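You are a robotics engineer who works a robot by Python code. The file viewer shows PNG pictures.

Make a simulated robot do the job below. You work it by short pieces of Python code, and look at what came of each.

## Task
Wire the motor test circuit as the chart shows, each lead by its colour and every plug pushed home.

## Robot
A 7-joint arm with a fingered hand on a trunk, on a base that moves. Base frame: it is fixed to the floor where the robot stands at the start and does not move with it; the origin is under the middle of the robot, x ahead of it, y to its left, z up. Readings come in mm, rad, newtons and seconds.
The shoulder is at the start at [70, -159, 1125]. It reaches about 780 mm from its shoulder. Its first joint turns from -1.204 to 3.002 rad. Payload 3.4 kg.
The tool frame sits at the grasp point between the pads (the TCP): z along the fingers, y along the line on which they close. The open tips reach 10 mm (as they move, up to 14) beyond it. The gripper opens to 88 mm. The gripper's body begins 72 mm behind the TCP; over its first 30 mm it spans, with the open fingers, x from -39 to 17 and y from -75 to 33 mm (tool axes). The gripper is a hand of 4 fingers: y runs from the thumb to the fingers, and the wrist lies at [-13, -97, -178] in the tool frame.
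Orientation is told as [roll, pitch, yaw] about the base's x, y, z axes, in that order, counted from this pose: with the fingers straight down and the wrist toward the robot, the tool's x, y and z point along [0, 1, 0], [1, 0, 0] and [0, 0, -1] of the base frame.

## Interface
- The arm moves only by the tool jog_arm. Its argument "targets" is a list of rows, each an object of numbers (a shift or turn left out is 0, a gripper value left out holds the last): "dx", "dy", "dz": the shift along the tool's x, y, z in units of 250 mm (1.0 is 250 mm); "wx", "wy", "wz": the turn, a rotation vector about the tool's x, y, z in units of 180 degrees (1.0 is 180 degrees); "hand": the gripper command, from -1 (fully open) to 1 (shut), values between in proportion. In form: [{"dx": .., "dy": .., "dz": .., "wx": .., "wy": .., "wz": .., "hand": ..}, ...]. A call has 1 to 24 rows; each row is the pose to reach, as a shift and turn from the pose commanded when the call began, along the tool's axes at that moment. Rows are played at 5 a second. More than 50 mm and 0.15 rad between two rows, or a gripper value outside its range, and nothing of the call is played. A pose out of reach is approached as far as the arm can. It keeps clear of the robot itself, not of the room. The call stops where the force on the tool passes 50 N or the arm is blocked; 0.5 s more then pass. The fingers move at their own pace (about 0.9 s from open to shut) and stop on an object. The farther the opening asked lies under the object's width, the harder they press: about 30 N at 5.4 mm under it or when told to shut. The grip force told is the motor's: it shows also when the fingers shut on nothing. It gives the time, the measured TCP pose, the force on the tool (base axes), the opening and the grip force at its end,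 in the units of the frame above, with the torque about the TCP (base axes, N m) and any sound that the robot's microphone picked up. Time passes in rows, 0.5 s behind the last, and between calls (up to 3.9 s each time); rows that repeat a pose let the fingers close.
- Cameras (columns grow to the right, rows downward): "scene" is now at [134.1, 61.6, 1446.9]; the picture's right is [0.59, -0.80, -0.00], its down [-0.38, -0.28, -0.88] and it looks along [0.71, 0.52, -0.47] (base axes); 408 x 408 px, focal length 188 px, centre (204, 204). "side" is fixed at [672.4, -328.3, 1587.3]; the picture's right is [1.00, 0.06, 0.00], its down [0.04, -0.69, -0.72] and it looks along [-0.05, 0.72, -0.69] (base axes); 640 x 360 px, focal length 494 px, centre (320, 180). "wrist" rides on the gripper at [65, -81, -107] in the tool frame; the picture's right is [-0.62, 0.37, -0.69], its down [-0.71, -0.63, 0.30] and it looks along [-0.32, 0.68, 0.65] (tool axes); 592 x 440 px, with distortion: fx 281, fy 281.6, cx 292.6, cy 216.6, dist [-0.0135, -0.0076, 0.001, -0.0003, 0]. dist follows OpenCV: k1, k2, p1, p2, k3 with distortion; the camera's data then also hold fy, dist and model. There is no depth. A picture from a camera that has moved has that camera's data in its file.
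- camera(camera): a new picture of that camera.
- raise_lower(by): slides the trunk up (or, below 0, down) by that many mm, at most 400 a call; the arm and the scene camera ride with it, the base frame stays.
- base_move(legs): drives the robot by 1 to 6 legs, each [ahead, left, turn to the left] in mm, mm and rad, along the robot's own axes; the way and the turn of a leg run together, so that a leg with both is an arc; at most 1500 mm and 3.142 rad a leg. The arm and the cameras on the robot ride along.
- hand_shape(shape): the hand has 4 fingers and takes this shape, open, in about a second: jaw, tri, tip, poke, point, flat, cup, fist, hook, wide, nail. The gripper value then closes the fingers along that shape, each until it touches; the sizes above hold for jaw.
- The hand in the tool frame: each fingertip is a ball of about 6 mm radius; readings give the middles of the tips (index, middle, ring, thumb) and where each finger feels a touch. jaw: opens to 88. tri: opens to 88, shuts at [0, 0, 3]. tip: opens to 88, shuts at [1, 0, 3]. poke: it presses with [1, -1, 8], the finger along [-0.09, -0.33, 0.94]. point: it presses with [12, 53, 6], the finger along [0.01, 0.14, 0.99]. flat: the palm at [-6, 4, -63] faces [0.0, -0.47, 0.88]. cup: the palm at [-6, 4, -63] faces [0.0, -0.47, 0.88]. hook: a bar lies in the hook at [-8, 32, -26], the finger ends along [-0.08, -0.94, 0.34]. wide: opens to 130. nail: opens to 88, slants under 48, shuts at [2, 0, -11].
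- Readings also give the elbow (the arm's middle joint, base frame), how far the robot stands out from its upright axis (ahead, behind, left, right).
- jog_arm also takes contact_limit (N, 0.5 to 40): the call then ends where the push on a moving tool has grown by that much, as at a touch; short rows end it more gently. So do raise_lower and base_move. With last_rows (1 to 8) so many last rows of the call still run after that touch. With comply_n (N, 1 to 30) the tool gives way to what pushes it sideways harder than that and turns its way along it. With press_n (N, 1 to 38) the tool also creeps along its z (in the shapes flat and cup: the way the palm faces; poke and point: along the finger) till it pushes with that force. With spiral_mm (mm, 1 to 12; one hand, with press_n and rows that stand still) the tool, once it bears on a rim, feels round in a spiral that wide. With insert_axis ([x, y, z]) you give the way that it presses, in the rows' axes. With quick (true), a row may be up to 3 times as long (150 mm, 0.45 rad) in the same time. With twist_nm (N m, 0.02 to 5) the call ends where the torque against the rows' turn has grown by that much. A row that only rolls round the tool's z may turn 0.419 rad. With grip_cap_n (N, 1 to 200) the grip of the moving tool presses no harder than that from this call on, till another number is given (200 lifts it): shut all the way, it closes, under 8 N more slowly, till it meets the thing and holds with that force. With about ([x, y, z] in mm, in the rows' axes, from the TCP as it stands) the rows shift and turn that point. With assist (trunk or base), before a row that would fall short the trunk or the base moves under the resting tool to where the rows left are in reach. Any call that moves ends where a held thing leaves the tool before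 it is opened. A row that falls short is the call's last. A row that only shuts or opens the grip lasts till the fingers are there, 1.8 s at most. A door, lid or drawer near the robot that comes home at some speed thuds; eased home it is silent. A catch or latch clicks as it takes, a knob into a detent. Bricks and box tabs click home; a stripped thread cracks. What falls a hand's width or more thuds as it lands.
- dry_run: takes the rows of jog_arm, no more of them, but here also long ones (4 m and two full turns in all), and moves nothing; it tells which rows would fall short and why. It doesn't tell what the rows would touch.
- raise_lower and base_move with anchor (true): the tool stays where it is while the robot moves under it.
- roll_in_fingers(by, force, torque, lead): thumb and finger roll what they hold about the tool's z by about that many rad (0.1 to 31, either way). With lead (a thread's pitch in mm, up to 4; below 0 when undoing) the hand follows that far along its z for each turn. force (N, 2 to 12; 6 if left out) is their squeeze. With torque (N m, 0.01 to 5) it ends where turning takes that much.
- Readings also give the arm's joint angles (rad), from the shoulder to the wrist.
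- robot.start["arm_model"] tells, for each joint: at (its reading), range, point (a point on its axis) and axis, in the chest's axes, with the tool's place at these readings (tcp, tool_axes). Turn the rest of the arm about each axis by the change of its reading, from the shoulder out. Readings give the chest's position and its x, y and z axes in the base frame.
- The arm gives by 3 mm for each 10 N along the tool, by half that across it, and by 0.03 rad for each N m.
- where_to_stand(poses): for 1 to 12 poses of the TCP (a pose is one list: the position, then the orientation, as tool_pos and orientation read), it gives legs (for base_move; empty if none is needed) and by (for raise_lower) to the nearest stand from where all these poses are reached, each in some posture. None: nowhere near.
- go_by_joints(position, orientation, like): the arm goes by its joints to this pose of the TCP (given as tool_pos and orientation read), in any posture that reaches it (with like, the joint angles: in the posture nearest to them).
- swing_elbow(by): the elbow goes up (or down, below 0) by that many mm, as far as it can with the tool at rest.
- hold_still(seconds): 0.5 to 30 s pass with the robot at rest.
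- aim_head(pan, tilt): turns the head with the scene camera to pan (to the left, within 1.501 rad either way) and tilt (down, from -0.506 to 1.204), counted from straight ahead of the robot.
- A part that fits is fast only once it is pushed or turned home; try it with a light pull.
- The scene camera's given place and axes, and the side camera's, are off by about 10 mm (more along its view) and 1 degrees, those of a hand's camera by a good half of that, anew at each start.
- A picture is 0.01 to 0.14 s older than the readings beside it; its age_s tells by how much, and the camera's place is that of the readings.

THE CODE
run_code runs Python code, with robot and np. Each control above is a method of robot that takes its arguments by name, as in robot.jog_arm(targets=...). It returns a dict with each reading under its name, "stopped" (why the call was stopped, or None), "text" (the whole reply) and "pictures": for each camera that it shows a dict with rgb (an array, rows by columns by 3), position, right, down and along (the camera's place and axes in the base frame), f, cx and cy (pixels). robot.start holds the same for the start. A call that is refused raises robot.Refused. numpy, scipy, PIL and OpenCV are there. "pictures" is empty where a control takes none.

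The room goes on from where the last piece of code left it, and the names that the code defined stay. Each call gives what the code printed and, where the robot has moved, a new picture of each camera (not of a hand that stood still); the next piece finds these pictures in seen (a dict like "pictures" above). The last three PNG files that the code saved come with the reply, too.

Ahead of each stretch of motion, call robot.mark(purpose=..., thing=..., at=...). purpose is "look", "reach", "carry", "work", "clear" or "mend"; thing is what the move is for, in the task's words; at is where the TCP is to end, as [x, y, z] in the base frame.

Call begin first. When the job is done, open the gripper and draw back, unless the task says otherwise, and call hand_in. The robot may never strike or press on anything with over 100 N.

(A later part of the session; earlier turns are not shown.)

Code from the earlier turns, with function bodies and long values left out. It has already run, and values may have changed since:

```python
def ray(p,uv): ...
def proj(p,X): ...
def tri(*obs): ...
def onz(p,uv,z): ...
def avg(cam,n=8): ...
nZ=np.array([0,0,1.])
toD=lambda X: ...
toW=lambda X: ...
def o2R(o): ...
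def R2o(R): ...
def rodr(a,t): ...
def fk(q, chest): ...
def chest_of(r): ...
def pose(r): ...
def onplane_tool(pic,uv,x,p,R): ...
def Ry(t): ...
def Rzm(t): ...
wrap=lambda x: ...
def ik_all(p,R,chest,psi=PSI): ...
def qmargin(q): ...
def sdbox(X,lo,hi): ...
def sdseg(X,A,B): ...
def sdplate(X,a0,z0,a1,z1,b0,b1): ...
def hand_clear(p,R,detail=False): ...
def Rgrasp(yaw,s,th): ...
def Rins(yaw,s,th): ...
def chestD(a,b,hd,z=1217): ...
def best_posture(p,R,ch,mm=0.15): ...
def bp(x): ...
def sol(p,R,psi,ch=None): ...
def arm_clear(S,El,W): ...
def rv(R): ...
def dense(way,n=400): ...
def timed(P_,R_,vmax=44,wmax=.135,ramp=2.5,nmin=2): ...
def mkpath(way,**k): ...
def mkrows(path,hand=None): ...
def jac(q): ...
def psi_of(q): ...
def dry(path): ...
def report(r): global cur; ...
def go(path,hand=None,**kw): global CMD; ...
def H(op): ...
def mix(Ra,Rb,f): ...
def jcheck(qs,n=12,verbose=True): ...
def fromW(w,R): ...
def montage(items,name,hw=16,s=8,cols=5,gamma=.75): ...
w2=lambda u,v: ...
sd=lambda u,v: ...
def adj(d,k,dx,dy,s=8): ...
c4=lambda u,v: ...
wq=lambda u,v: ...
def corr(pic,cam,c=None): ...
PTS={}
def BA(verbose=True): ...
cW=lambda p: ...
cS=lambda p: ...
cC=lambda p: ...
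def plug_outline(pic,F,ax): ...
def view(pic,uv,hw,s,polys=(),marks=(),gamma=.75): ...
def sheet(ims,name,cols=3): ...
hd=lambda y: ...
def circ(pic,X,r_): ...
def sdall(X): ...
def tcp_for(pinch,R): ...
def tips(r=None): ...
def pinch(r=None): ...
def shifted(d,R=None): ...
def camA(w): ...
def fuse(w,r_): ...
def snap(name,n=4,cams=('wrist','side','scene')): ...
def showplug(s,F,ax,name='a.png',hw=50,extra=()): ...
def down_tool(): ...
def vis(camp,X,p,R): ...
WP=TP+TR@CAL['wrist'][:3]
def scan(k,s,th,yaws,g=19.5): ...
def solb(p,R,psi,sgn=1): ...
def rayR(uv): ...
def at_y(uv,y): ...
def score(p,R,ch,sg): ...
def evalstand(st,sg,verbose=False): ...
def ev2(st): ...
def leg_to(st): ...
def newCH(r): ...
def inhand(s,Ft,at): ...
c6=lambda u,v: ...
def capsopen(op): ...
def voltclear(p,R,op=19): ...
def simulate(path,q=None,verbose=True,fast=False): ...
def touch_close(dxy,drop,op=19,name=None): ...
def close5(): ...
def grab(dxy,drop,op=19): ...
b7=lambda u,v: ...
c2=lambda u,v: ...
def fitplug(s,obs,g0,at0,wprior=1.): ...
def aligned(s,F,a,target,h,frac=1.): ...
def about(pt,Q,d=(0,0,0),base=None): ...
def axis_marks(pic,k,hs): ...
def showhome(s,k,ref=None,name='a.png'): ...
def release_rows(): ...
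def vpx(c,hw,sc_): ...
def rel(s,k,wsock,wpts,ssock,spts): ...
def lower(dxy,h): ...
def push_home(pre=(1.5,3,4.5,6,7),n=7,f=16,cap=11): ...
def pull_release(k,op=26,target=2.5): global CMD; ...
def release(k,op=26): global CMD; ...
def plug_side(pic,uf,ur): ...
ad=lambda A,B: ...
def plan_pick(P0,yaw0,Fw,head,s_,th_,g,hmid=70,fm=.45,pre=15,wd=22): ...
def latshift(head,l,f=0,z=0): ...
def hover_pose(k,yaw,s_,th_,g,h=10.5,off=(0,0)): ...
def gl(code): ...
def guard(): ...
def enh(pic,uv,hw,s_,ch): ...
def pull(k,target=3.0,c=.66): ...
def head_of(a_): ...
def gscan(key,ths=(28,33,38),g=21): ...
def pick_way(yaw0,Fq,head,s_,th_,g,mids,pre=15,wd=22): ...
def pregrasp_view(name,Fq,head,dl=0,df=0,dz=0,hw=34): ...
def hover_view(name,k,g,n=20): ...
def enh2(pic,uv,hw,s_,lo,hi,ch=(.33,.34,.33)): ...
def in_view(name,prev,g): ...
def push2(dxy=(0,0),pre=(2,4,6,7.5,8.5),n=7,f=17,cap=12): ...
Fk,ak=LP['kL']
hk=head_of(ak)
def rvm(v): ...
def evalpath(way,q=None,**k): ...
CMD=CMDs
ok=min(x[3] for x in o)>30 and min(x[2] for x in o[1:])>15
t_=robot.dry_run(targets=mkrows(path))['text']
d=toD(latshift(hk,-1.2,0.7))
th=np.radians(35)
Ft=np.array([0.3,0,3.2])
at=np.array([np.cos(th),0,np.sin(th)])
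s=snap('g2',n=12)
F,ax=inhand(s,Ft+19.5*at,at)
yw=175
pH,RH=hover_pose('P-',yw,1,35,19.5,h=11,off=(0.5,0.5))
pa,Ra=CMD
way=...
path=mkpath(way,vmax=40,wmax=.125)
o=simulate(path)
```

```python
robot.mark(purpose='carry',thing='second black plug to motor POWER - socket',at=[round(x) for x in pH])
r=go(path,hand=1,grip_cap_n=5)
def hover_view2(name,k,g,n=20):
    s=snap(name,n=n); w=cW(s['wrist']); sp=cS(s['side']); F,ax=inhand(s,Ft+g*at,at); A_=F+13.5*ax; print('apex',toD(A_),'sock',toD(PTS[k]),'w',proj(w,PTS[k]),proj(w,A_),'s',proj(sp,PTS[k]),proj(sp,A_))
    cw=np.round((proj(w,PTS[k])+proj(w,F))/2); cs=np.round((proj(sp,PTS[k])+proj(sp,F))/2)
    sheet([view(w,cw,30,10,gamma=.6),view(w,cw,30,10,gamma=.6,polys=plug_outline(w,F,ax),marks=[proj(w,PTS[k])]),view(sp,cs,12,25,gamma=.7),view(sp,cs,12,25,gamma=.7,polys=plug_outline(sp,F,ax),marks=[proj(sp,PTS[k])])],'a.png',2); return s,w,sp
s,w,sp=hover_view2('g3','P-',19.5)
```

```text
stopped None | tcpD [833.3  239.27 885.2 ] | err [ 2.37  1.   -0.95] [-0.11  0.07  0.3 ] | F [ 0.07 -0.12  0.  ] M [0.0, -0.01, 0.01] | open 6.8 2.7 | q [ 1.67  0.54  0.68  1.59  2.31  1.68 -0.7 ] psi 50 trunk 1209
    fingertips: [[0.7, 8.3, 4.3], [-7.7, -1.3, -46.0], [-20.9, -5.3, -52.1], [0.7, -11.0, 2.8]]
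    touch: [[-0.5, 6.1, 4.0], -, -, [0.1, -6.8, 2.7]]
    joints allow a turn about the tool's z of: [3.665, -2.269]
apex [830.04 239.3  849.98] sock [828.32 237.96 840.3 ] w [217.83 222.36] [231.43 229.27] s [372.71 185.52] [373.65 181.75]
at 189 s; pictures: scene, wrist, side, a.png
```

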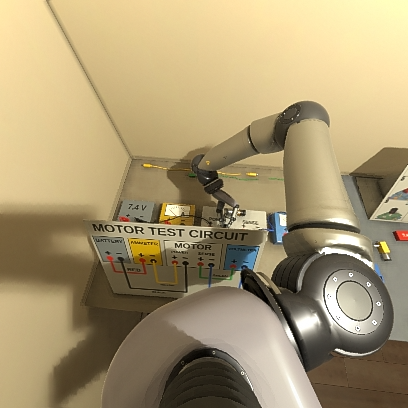

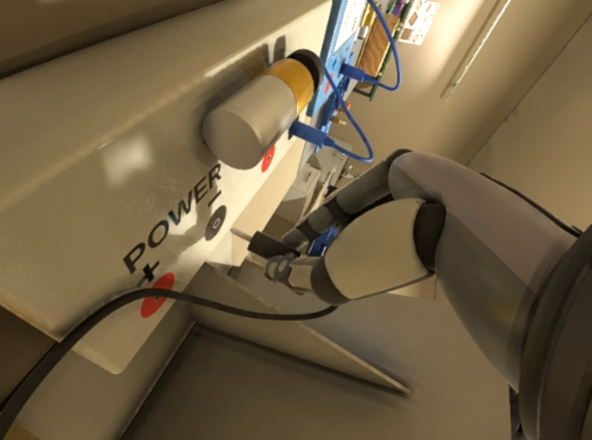

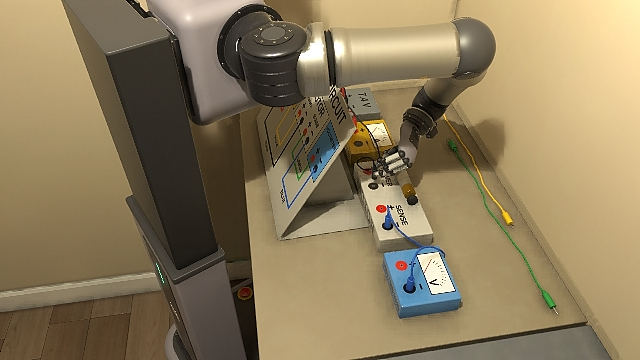

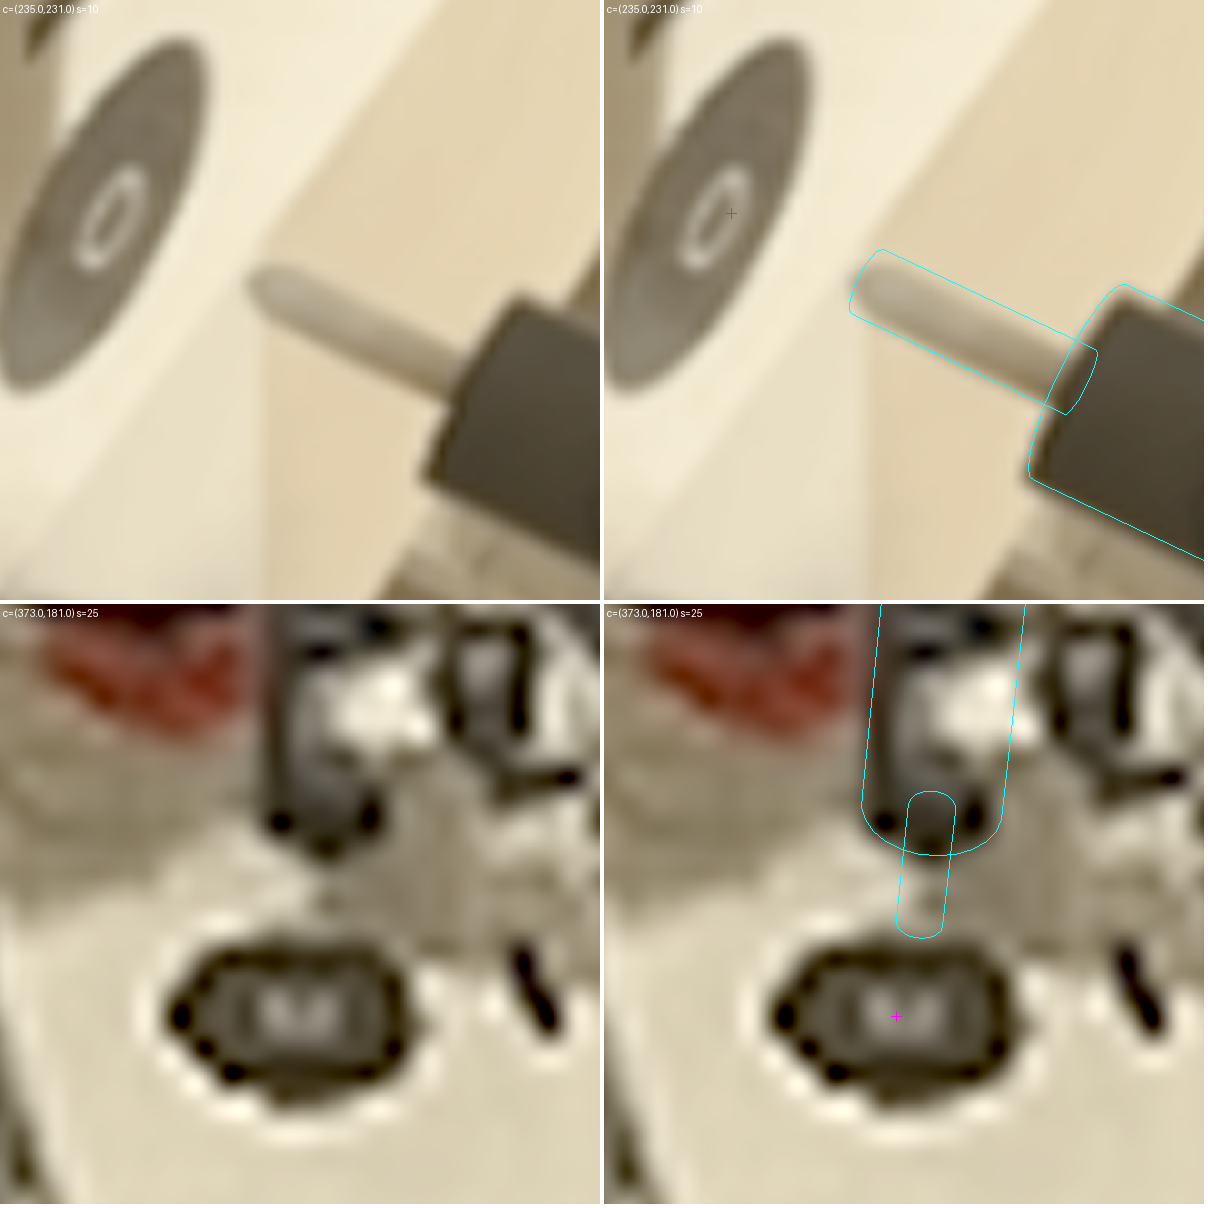

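```python
X_=rel(s,'P-',np.array([216.2,222.8]),[(252.6,239.7)],np.array([372.9,185.45]),[(374.05,177.2)])
ow=proj(w,PTS['P-'])-np.array([216.2,222.8])
# apex: on the wrist ray, nearest to the vertical under the front face
o_,d_=ray(w,np.array([229.9,228.9])+ow); tt=((X_[0]-o_)[:2]@d_[:2])/(d_[:2]@d_[:2]); print('apex',toD(o_+d_*tt-PTS['P-']), 'pinch',toD(pinch(s['r'])-PTS['P-']), 'view dir',toD(d_))
```

```text
offsets [ 1.63 -0.44] [-0.19  0.07]
[ 0.87  0.48 23.76] [0.04 0.04]
apex [0.94 0.37 9.18] pinch [ 1.83  2.76 42.15] view dir [-0.82 -0.49 -0.28]
at 189 s; pictures: none, as the robot has not moved
```

```python
robot.mark(purpose='carry',thing='second black plug into motor POWER - socket',at=[round(x) for x in CMD[0]+toW([0,0,-18])])
r=lower((-0.6,-0.4),9.3)
s,w,sp=hover_view2('g4','P-',19.5,n=10)
```

```text
stopped stopped in row 8: the force on the tool changed by as much as was asked; the commanded pose now lies on the row's line, as far along as the tool got | tcpD [831.15 237.77 871.5 ] | err [0. 0. 0.] [0. 0. 0.] | F [0.56 0.58 1.4 ] M [0.0, 0.0, 0.0] | open 5.6 3.6 | q [ 1.63  0.53  0.68  1.56  2.29  1.66 -0.72] psi 49 trunk 1209
    fingertips: [[0.7, 8.3, 4.3], [-7.0, -2.4, -46.3], [-20.9, -5.3, -52.1], [1.7, -9.9, 2.9]]
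    touch: [[0.5, 5.2, 3.8], -, -, [-0.8, -5.3, 4.2]]
    joints allow a turn about the tool's z of: [3.665, -2.269]
    stopped in row 8: the force on the tool changed by as much as was asked; the commanded pose now lies on the row's line, as far along as the tool got
went down 14.1 depth 4.8
apex [828.52 237.59 836.23] sock [828.32 237.96 840.3 ] w [237.45 232.93] [231.43 229.27] s [372.71 185.52] [372.71 186.98]
at 191 s; pictures: scene, wrist, side, a.png
```

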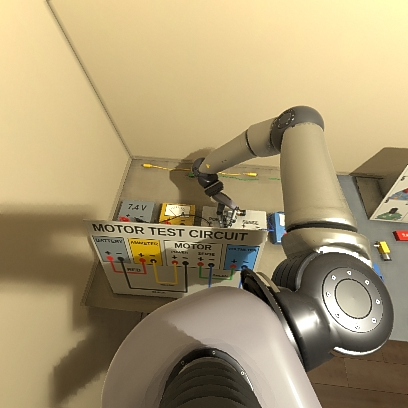

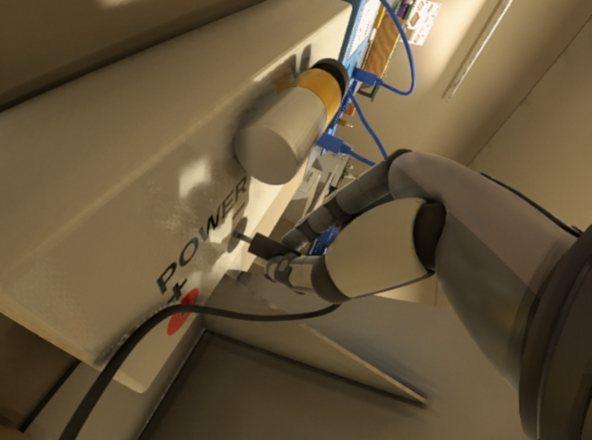

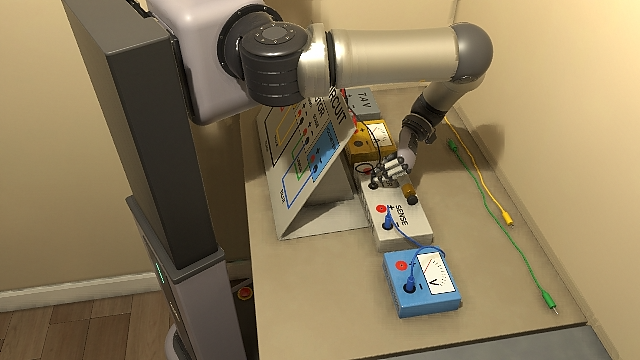

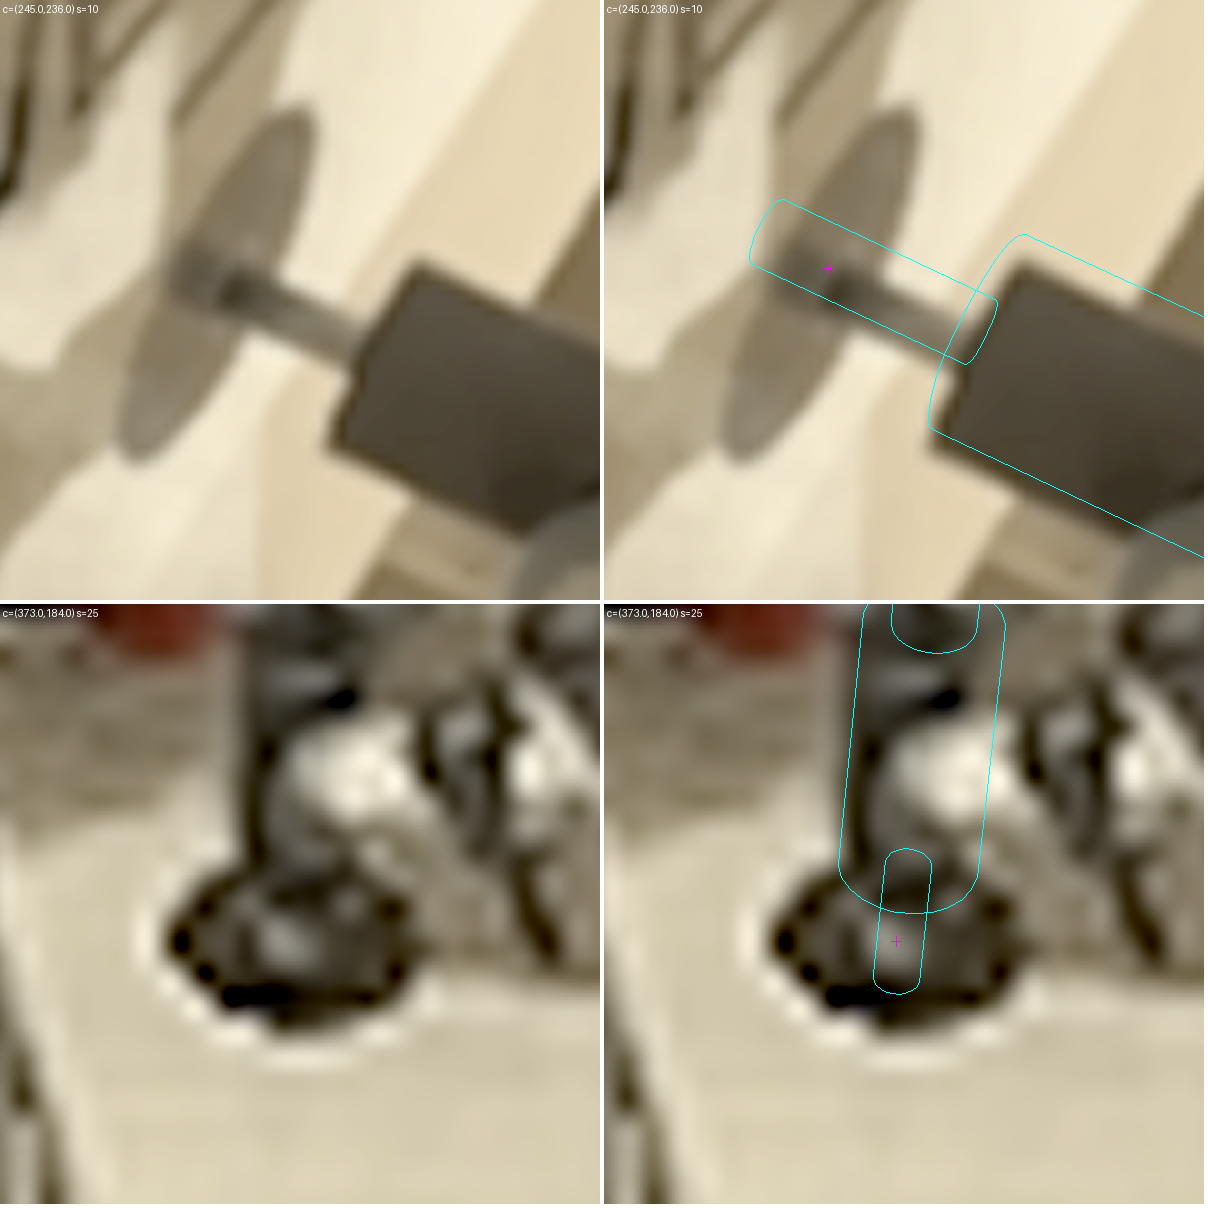

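```python
robot.mark(purpose='work',thing='black plug, push home in motor POWER -',at=[round(x) for x in CMD[0]+[0,0,-11]])
r=push2((-0.4,0.7),pre=(2,4,6,8,9.5))
s=snap('g5',n=6); print(pinch(s['r'])[2]-840.3); showhome(s,'P-')
if 'snap' in r['text']: r=pull('P-',c=.68)
```

```text
stopped None | tcpD [837.17 238.26 855.6 ] | err [0. 0. 0.] [0. 0. 0.] | F [11.21 -1.8  10.7 ] M [-0.03, 0.02, 0.0] | open 4.1 5.4 | q [ 1.58  0.5   0.68  1.5   2.29  1.66 -0.74] psi 48 trunk 1209
    mean force: [8.94, 1.66, 6.93]
    fingertips: [[0.9, 5.3, 2.9], [-6.9, -2.8, -45.2], [-20.9, -5.3, -52.1], [-5.6, -9.0, 1.6]]
    touch: [[-1.1, 4.2, 5.7], -, -, [-5.7, -4.8, 3.8]]
    joints allow a turn about the tool's z of: [4.189, -2.269]
15.385820758965679
at 194 s; pictures: scene, wrist, side, a.png
```

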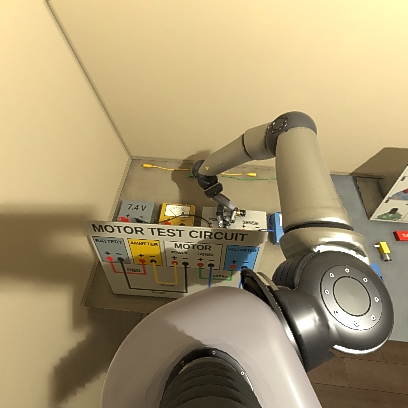

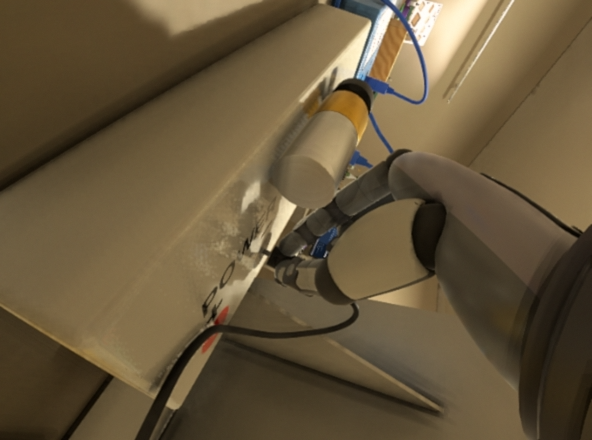

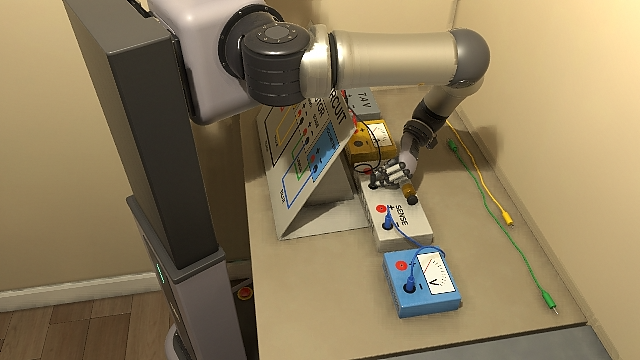

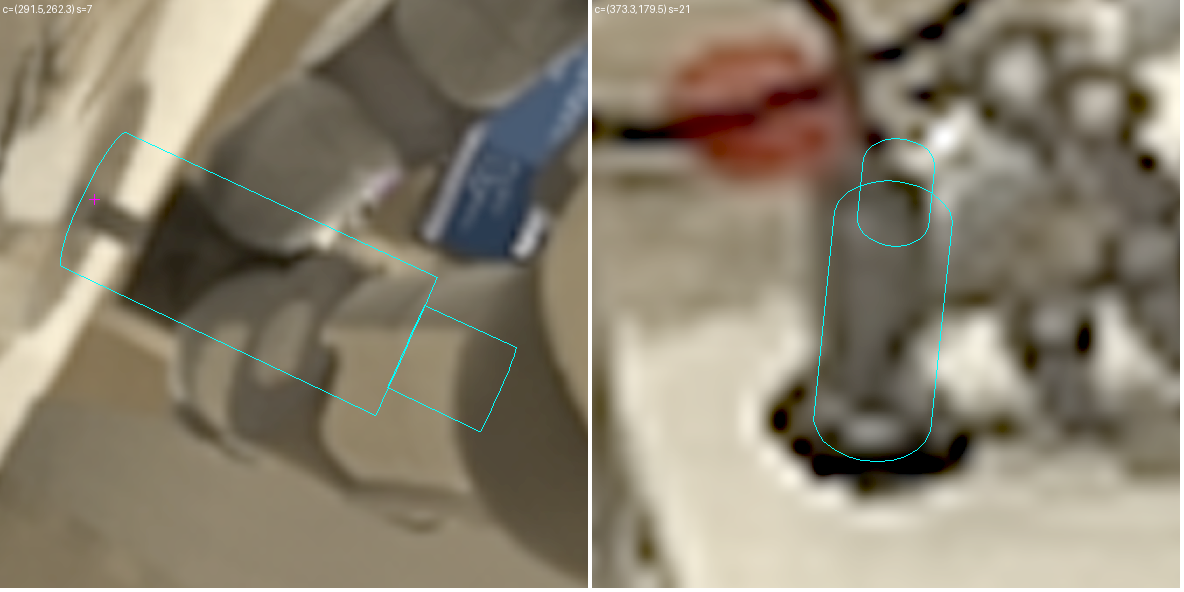

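```python
robot.mark(purpose='mend',thing='black plug, half in motor POWER -',at=[round(x) for x in CMD[0]+toW([-6,0,12])])
path=[shifted(toW(v)) for v in([3.5,0,4],[5.5,0,7],[5.5,0,8],[4,0,13],[1.5,0,17],[0,0,18.5],[0,0,18.5])]
r=go(path,hand=[H(10),H(22),H(22),H(22),H(22),H(22),H(22)],grip_cap_n=5); CMD=pose(r)
s=snap('g6',n=16); w=cW(s['wrist']); sp=cS(s['side']); tp=tips(s['r'])[[0,3]]; print(toD(tp-PTS['P-']))
c_=PTS['P-']+[0,0,20]; Fq=PTS['P-']+[0,0,6.5]
sheet([view(w,proj(w,c_),42,7,gamma=.6),view(w,proj(w,c_),42,7,gamma=.6,polys=plug_outline(w,Fq,-nZ)+[circ(w,t,5.3) for t in tp]),view(sp,proj(sp,c_),14,21,gamma=.6),view(sp,proj(sp,c_),14,21,gamma=.6,polys=plug_outline(sp,Fq,-nZ)+[circ(sp,t,5.3) for t in tp])],'a.png',2)
```

```text
stopped None | tcpD [832.32 236.74 869.5 ] | err [-4.84 -1.52 -4.6 ] [-0.   -0.    0.06] | F [0.05 0.19 0.1 ] M [-0.02, 0.04, 0.03] | open 22.9 0.0 | q [ 1.63  0.52  0.68  1.55  2.29  1.66 -0.72] psi 49 trunk 1209
    fingertips: [[0.5, 18.2, 2.7], [-7.5, -3.2, -39.9], [-21.1, -6.0, -47.3], [-0.6, -18.1, 2.8]]
    joints allow a turn about the tool's z of: [3.665, -2.269]
[[  0.07 -18.35  27.29]
 [  2.35  17.89  28.1 ]]
at 195 s; pictures: scene, wrist, side, a.png
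```

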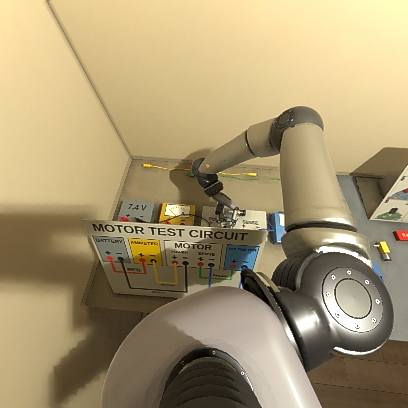

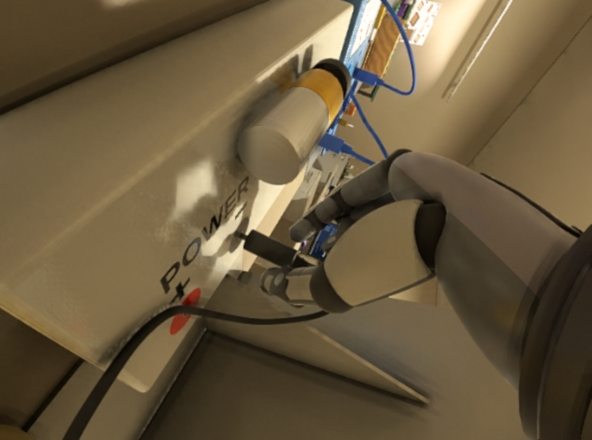

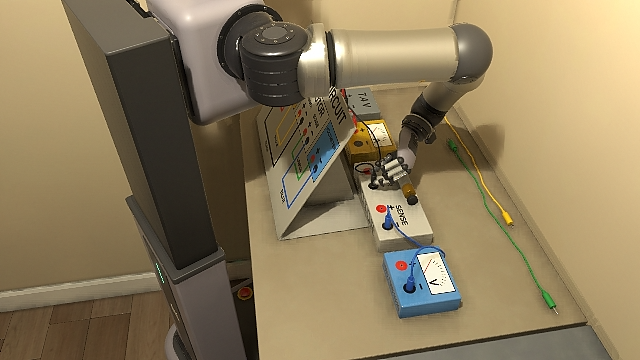

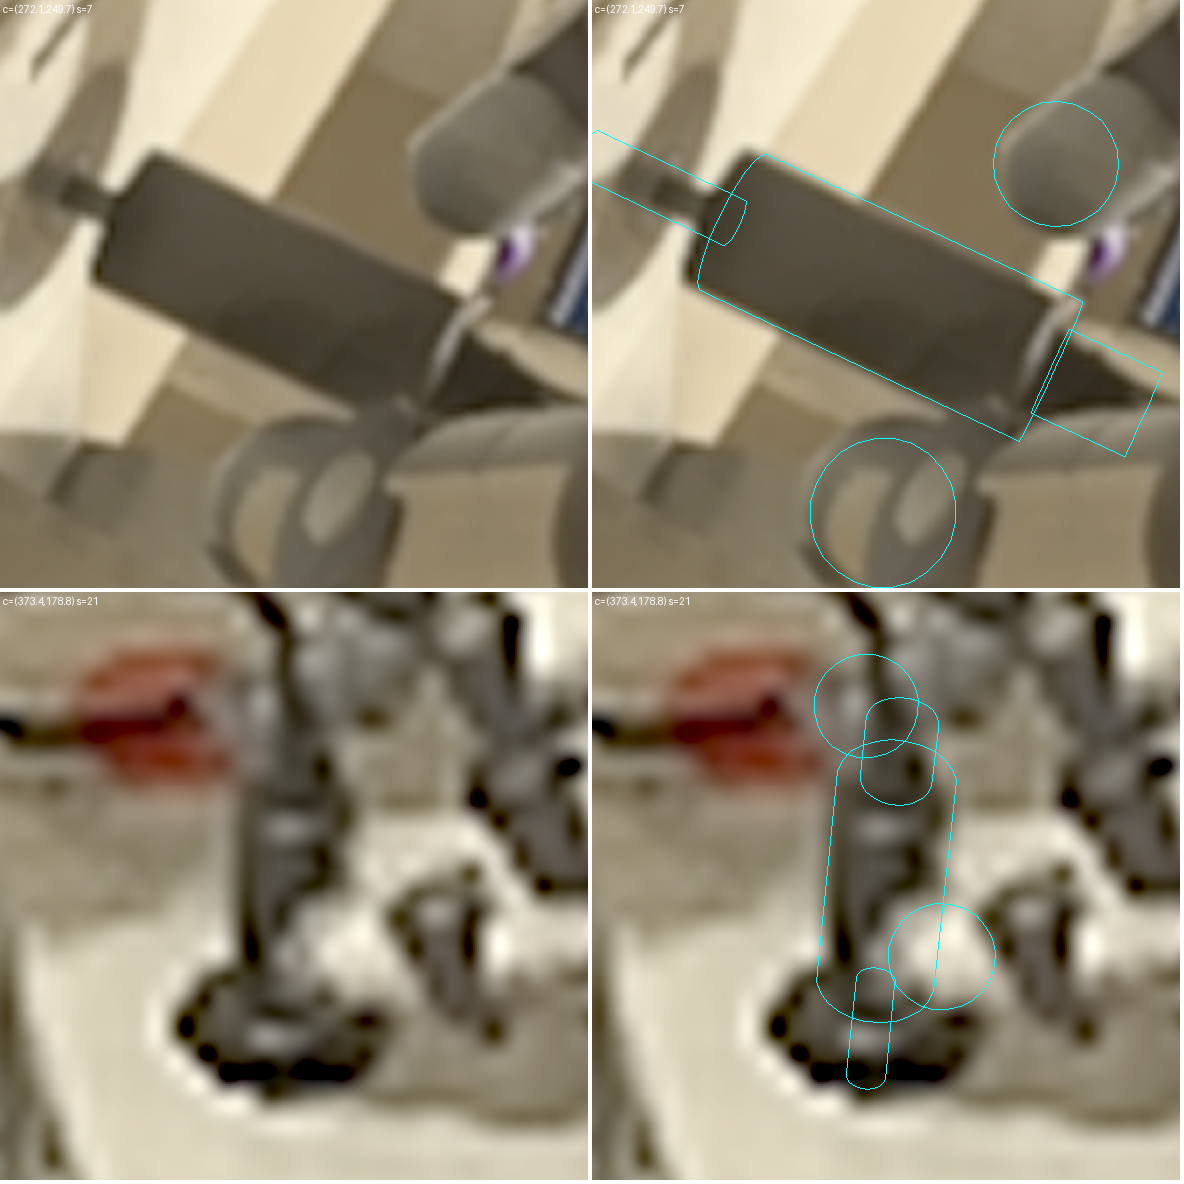

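```python
robot.mark(purpose='mend',thing='black plug, grip anew in motor POWER -',at=[round(x) for x in CMD[0]+toW([-2,0,-2])])
d=toW([-1.8,0.6,-2.2])
r=go([shifted(d*.7),shifted(d)]+[shifted(d)]*4,hand=[H(22),H(18),1,1,1,1],grip_cap_n=6)
s=snap('g7',n=10); w=cW(s['wrist']); sp=cS(s['side']); tp=tips(s['r'])[[0,3]]; print(toD(tp-PTS['P-']))
sheet([view(w,proj(w,c_),42,7,gamma=.6,polys=plug_outline(w,Fq,-nZ)+[circ(w,t,5.3) for t in tp]),view(sp,proj(sp,c_),14,21,gamma=.6,polys=plug_outline(sp,Fq,-nZ)+[circ(sp,t,5.3) for t in tp])],'a.png',2)
```

```text
stopped None | tcpD [829.66 239.19 866.8 ] | err [-0.87  1.85 -0.5 ] [0. 0. 0.] | F [-0.2  -0.36  0.5 ] M [-0.01, 0.01, -0.01] | open 9.3 5.5 | q [ 1.62  0.52  0.68  1.56  2.29  1.66 -0.72] psi 49 trunk 1209
    mean force: [-0.36, 0.02, 0.35]
    fingertips: [[1.5, 9.4, 3.5], [-6.7, -3.0, -46.2], [-21.6, -5.9, -52.1], [0.5, -10.5, 2.3]]
    touch: [[0.5, 5.2, 2.4], -, -, [0.0, -5.8, 1.7]]
    joints allow a turn about the tool's z of: [3.665, -2.269]
[[-2.   -8.18 23.54]
 [ 0.04 11.62 25.03]]
at 197 s; pictures: scene, wrist, side, a.png
```

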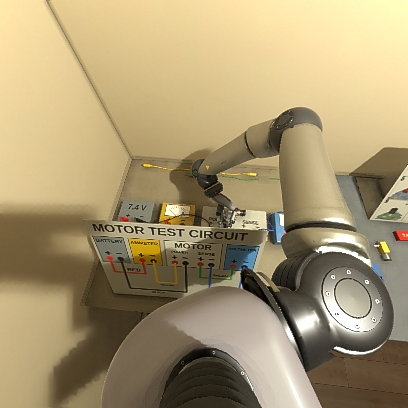

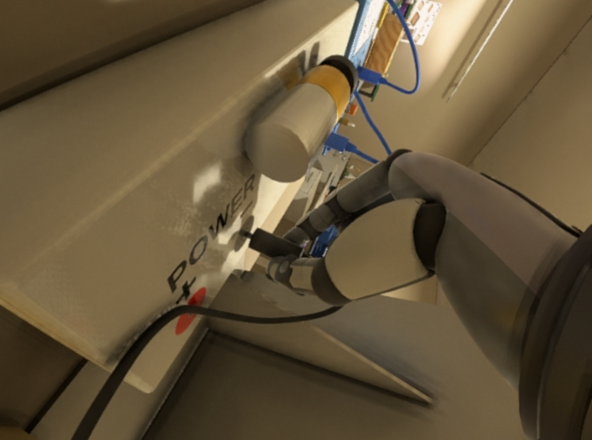

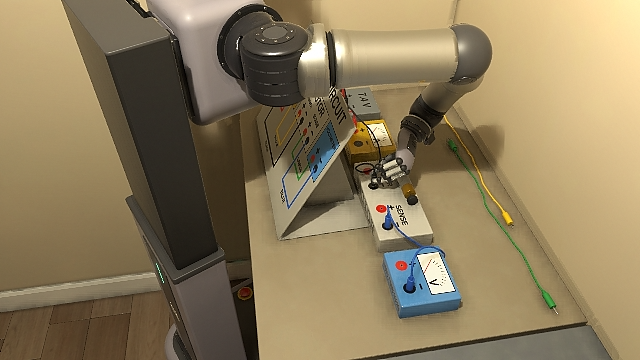

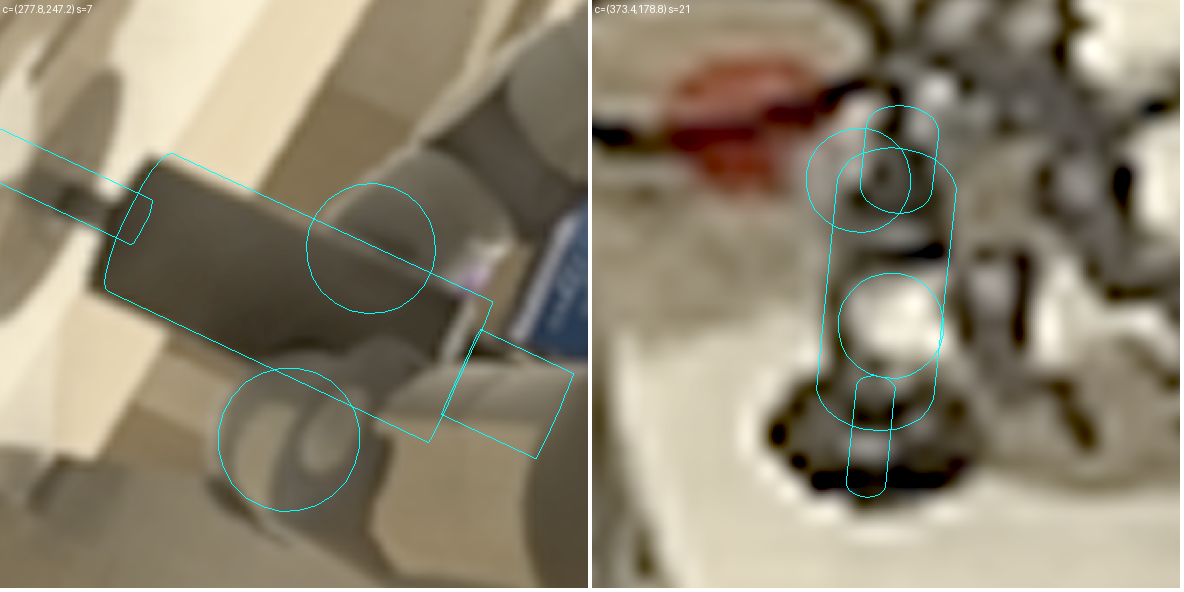

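```python
robot.mark(purpose='work',thing='black plug, push home in motor POWER -',at=[round(x) for x in CMD[0]+[0,0,-7]])
r=push2((0,-0.3),pre=(1.5,3,4.5,6,7),n=6,f=16,cap=11)
s=snap('g8',n=6); print(pinch(s['r'])[2]-840.3); showhome(s,'P-')
if 'snap' in r['text']: r=pull('P-',c=.62)
```

```text
stopped None | tcpD [827.96 237.05 857.7 ] | err [0. 0. 0.] [0. 0. 0.] | F [-0.88 -0.18 13.6 ] M [-0.02, 0.0, 0.02] | open 9.3 11.1 | q [ 1.59  0.5   0.68  1.52  2.29  1.65 -0.73] psi 49 trunk 1209
    mean force: [-0.78, 0.14, 11.14]
    fingertips: [[2.1, 8.7, 3.2], [-7.7, -1.9, -50.1], [-20.9, -3.4, -55.4], [-1.2, -9.4, 2.3]]
    touch: [[2.9, 6.0, 3.0], -, -, [0.6, -6.6, 0.7]]
    joints allow a turn about the tool's z of: [4.189, -2.269]
    heard: snap
14.943557730976636
stopped None | tcpD [828.69 239.44 862.4 ] | err [ 0.73  2.39 -5.59] [ 0.09 -0.35  0.11] | F [-2.85  1.37 -0.5 ] M [0.0, 0.07, -0.01] | open 6.8 6.8 | q [ 1.61  0.51  0.69  1.54  2.29  1.65 -0.72] psi 49 trunk 1209
    mean force: [-2.84, 0.48, -0.2]
    fingertips: [[0.4, 9.0, 2.4], [-7.7, -1.9, -50.1], [-20.9, -3.4, -55.4], [3.6, -10.6, 2.8]]
    touch: [[2.4, 5.6, 1.7], -, -, [3.0, -5.9, 2.9]]
    joints allow a turn about the tool's z of: [4.014, -2.269]
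up 10.3 pinch height 18.5
at 201 s; pictures: scene, wrist, side, a.png, b.png
```

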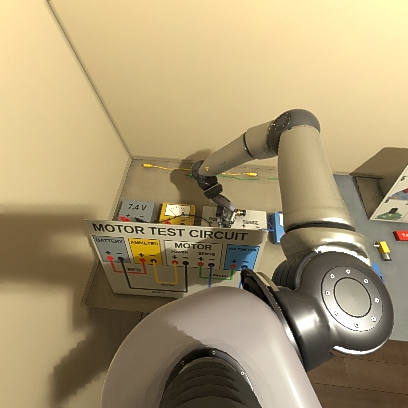

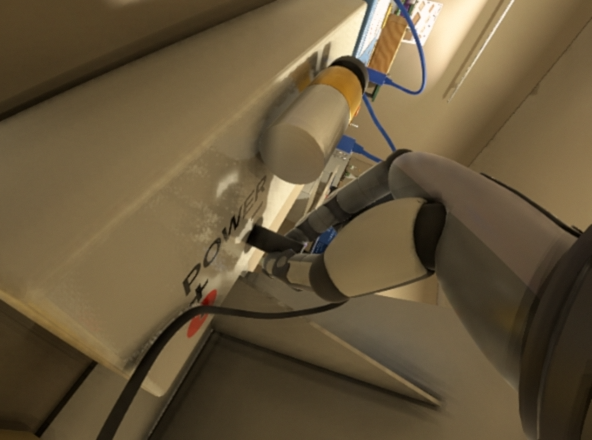

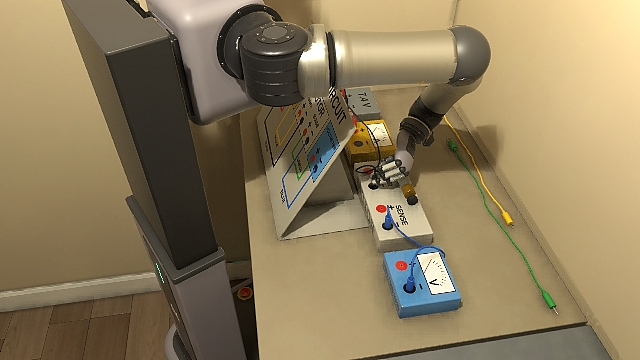

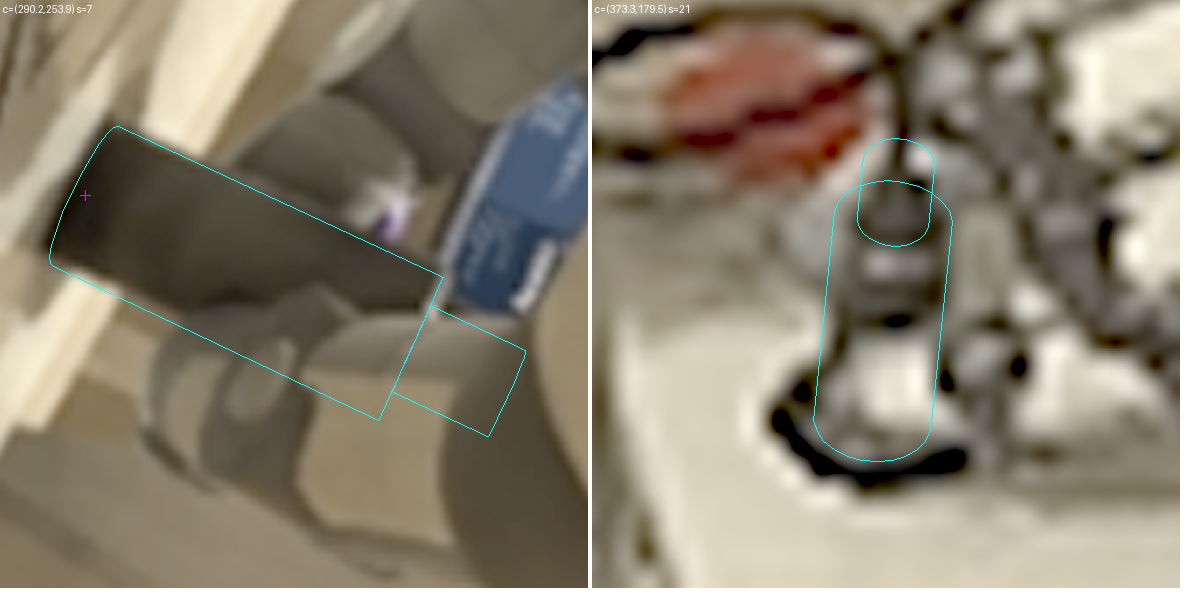

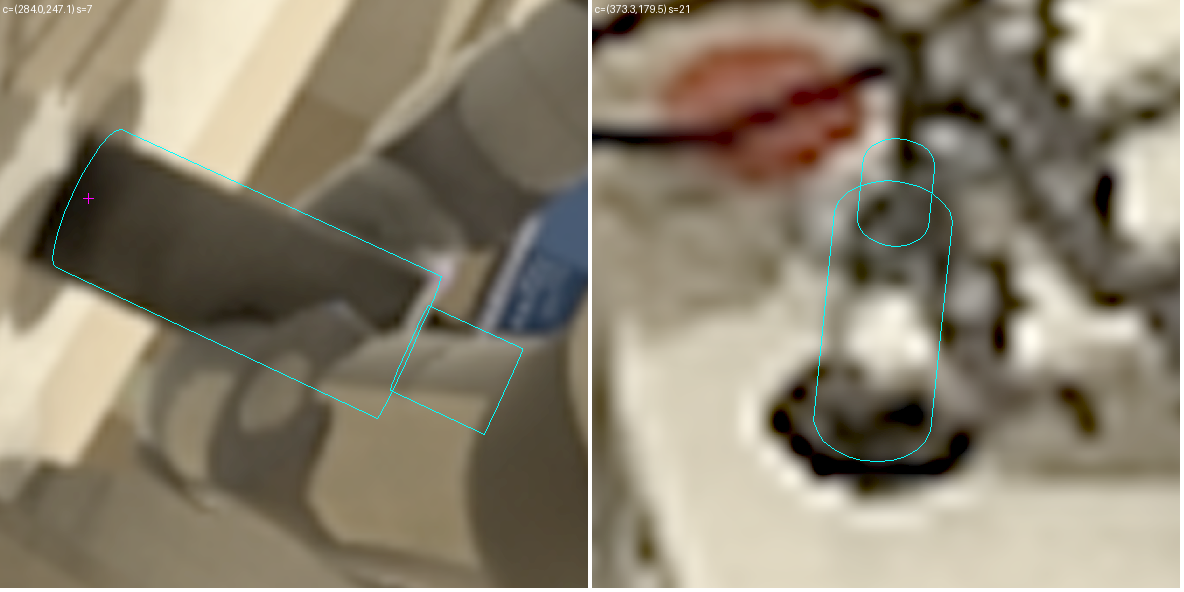

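```python
r=go([shifted(toW([.4*z/2.8,0,z])) for z in(1.8,2.8,2.8,2.8)],hand=1,grip_cap_n=7)
s=snap('g9',n=12); showhome(s,'P-',name='b.png'); sp=cS(s['side']); sc=cC(s['scene'])
sheet([view(sp,(375,145),55,6,gamma=.7),view(sc,(195,210),45,7.3,gamma=.7)],'a.png',3)
```

```text
stopped None | tcpD [827.98 239.11 862.8 ] | err [-0.38  2.06 -7.99] [ 0.09 -0.35  0.  ] | F [-3.41  1.2   0.1 ] M [0.0, 0.02, -0.01] | open 7.4 7.1 | q [ 1.61  0.52  0.69  1.55  2.29  1.65 -0.72] psi 49 trunk 1209
    mean force: [-3.69, 0.15, 0.14]
    fingertips: [[0.4, 9.0, 2.4], [-7.7, -1.9, -50.1], [-20.9, -3.4, -55.4], [3.6, -10.6, 2.8]]
    touch: [[2.1, 5.8, 2.7], -, -, [3.8, -6.4, 1.7]]
    joints allow a turn about the tool's z of: [4.014, -2.269]
at 202 s; pictures: scene, wrist, side, b.png, a.png
```

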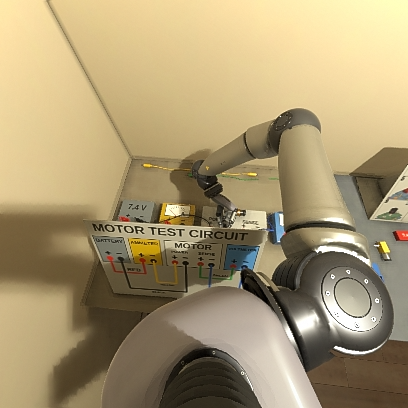

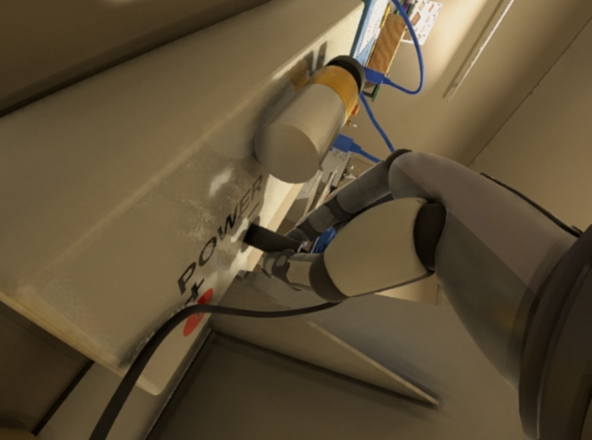

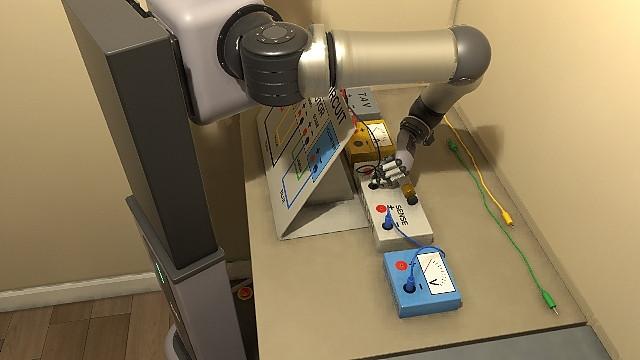

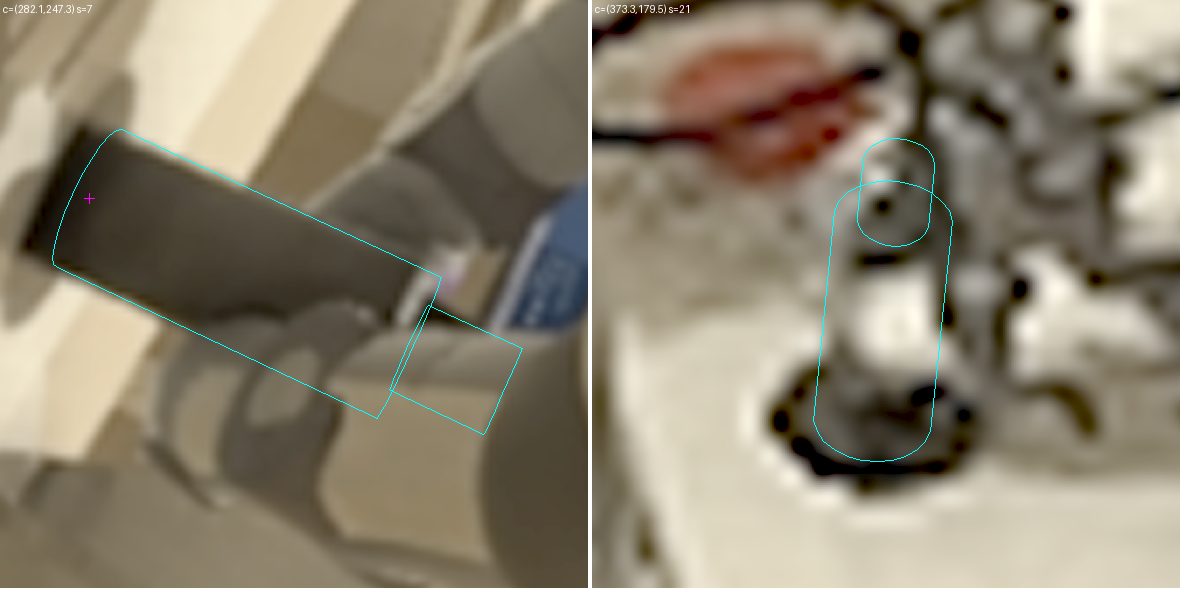

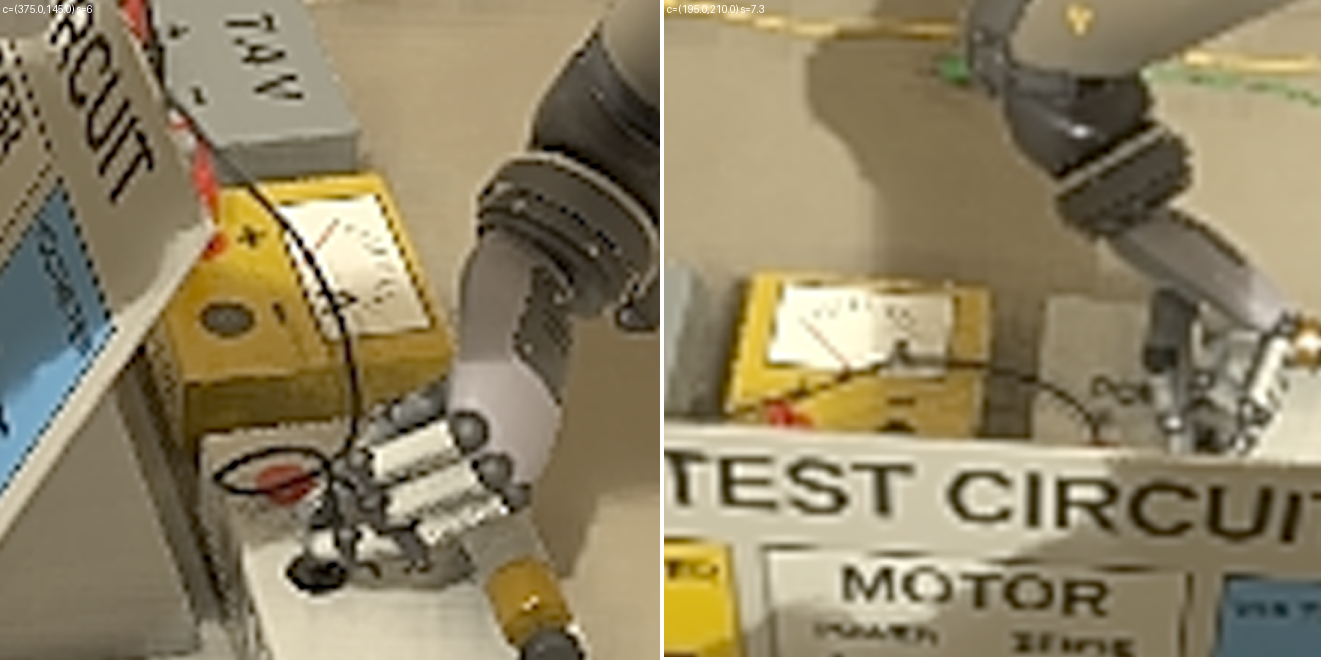

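```python
r=go([shifted(toW([.8*z/2.6,0,z])) for z in(1.7,2.6,2.6,2.6)],hand=1,grip_cap_n=7)
s=snap('g10',n=12); showhome(s,'P-',name='b.png'); sp=cS(s['side']); w=cW(s['wrist'])
sheet([view(sp,(372,160),25,14,gamma=.7),view(w,(220,330),140,2.5,gamma=.6)],'a.png',3)
```

```text
stopped None | tcpD [828.47 239.4  866.9 ] | err [-0.69  2.35 -6.49] [-0.03 -0.34  0.  ] | F [-3.18  1.66 -1.2 ] M [0.0, 0.04, 0.02] | open 6.4 7.4 | q [ 1.61  0.52  0.69  1.55  2.29  1.65 -0.72] psi 49 trunk 1209
    mean force: [-3.37, 0.48, -1.0]
    fingertips: [[0.4, 9.0, 2.4], [-7.7, -1.9, -50.1], [-20.9, -3.4, -55.4], [3.6, -10.6, 2.8]]
    touch: [[2.0, 6.0, 2.0], -, -, [3.4, -5.9, 1.5]]
    joints allow a turn about the tool's z of: [3.665, -2.269]
at 203 s; pictures: scene, wrist, side, b.png, a.png
```

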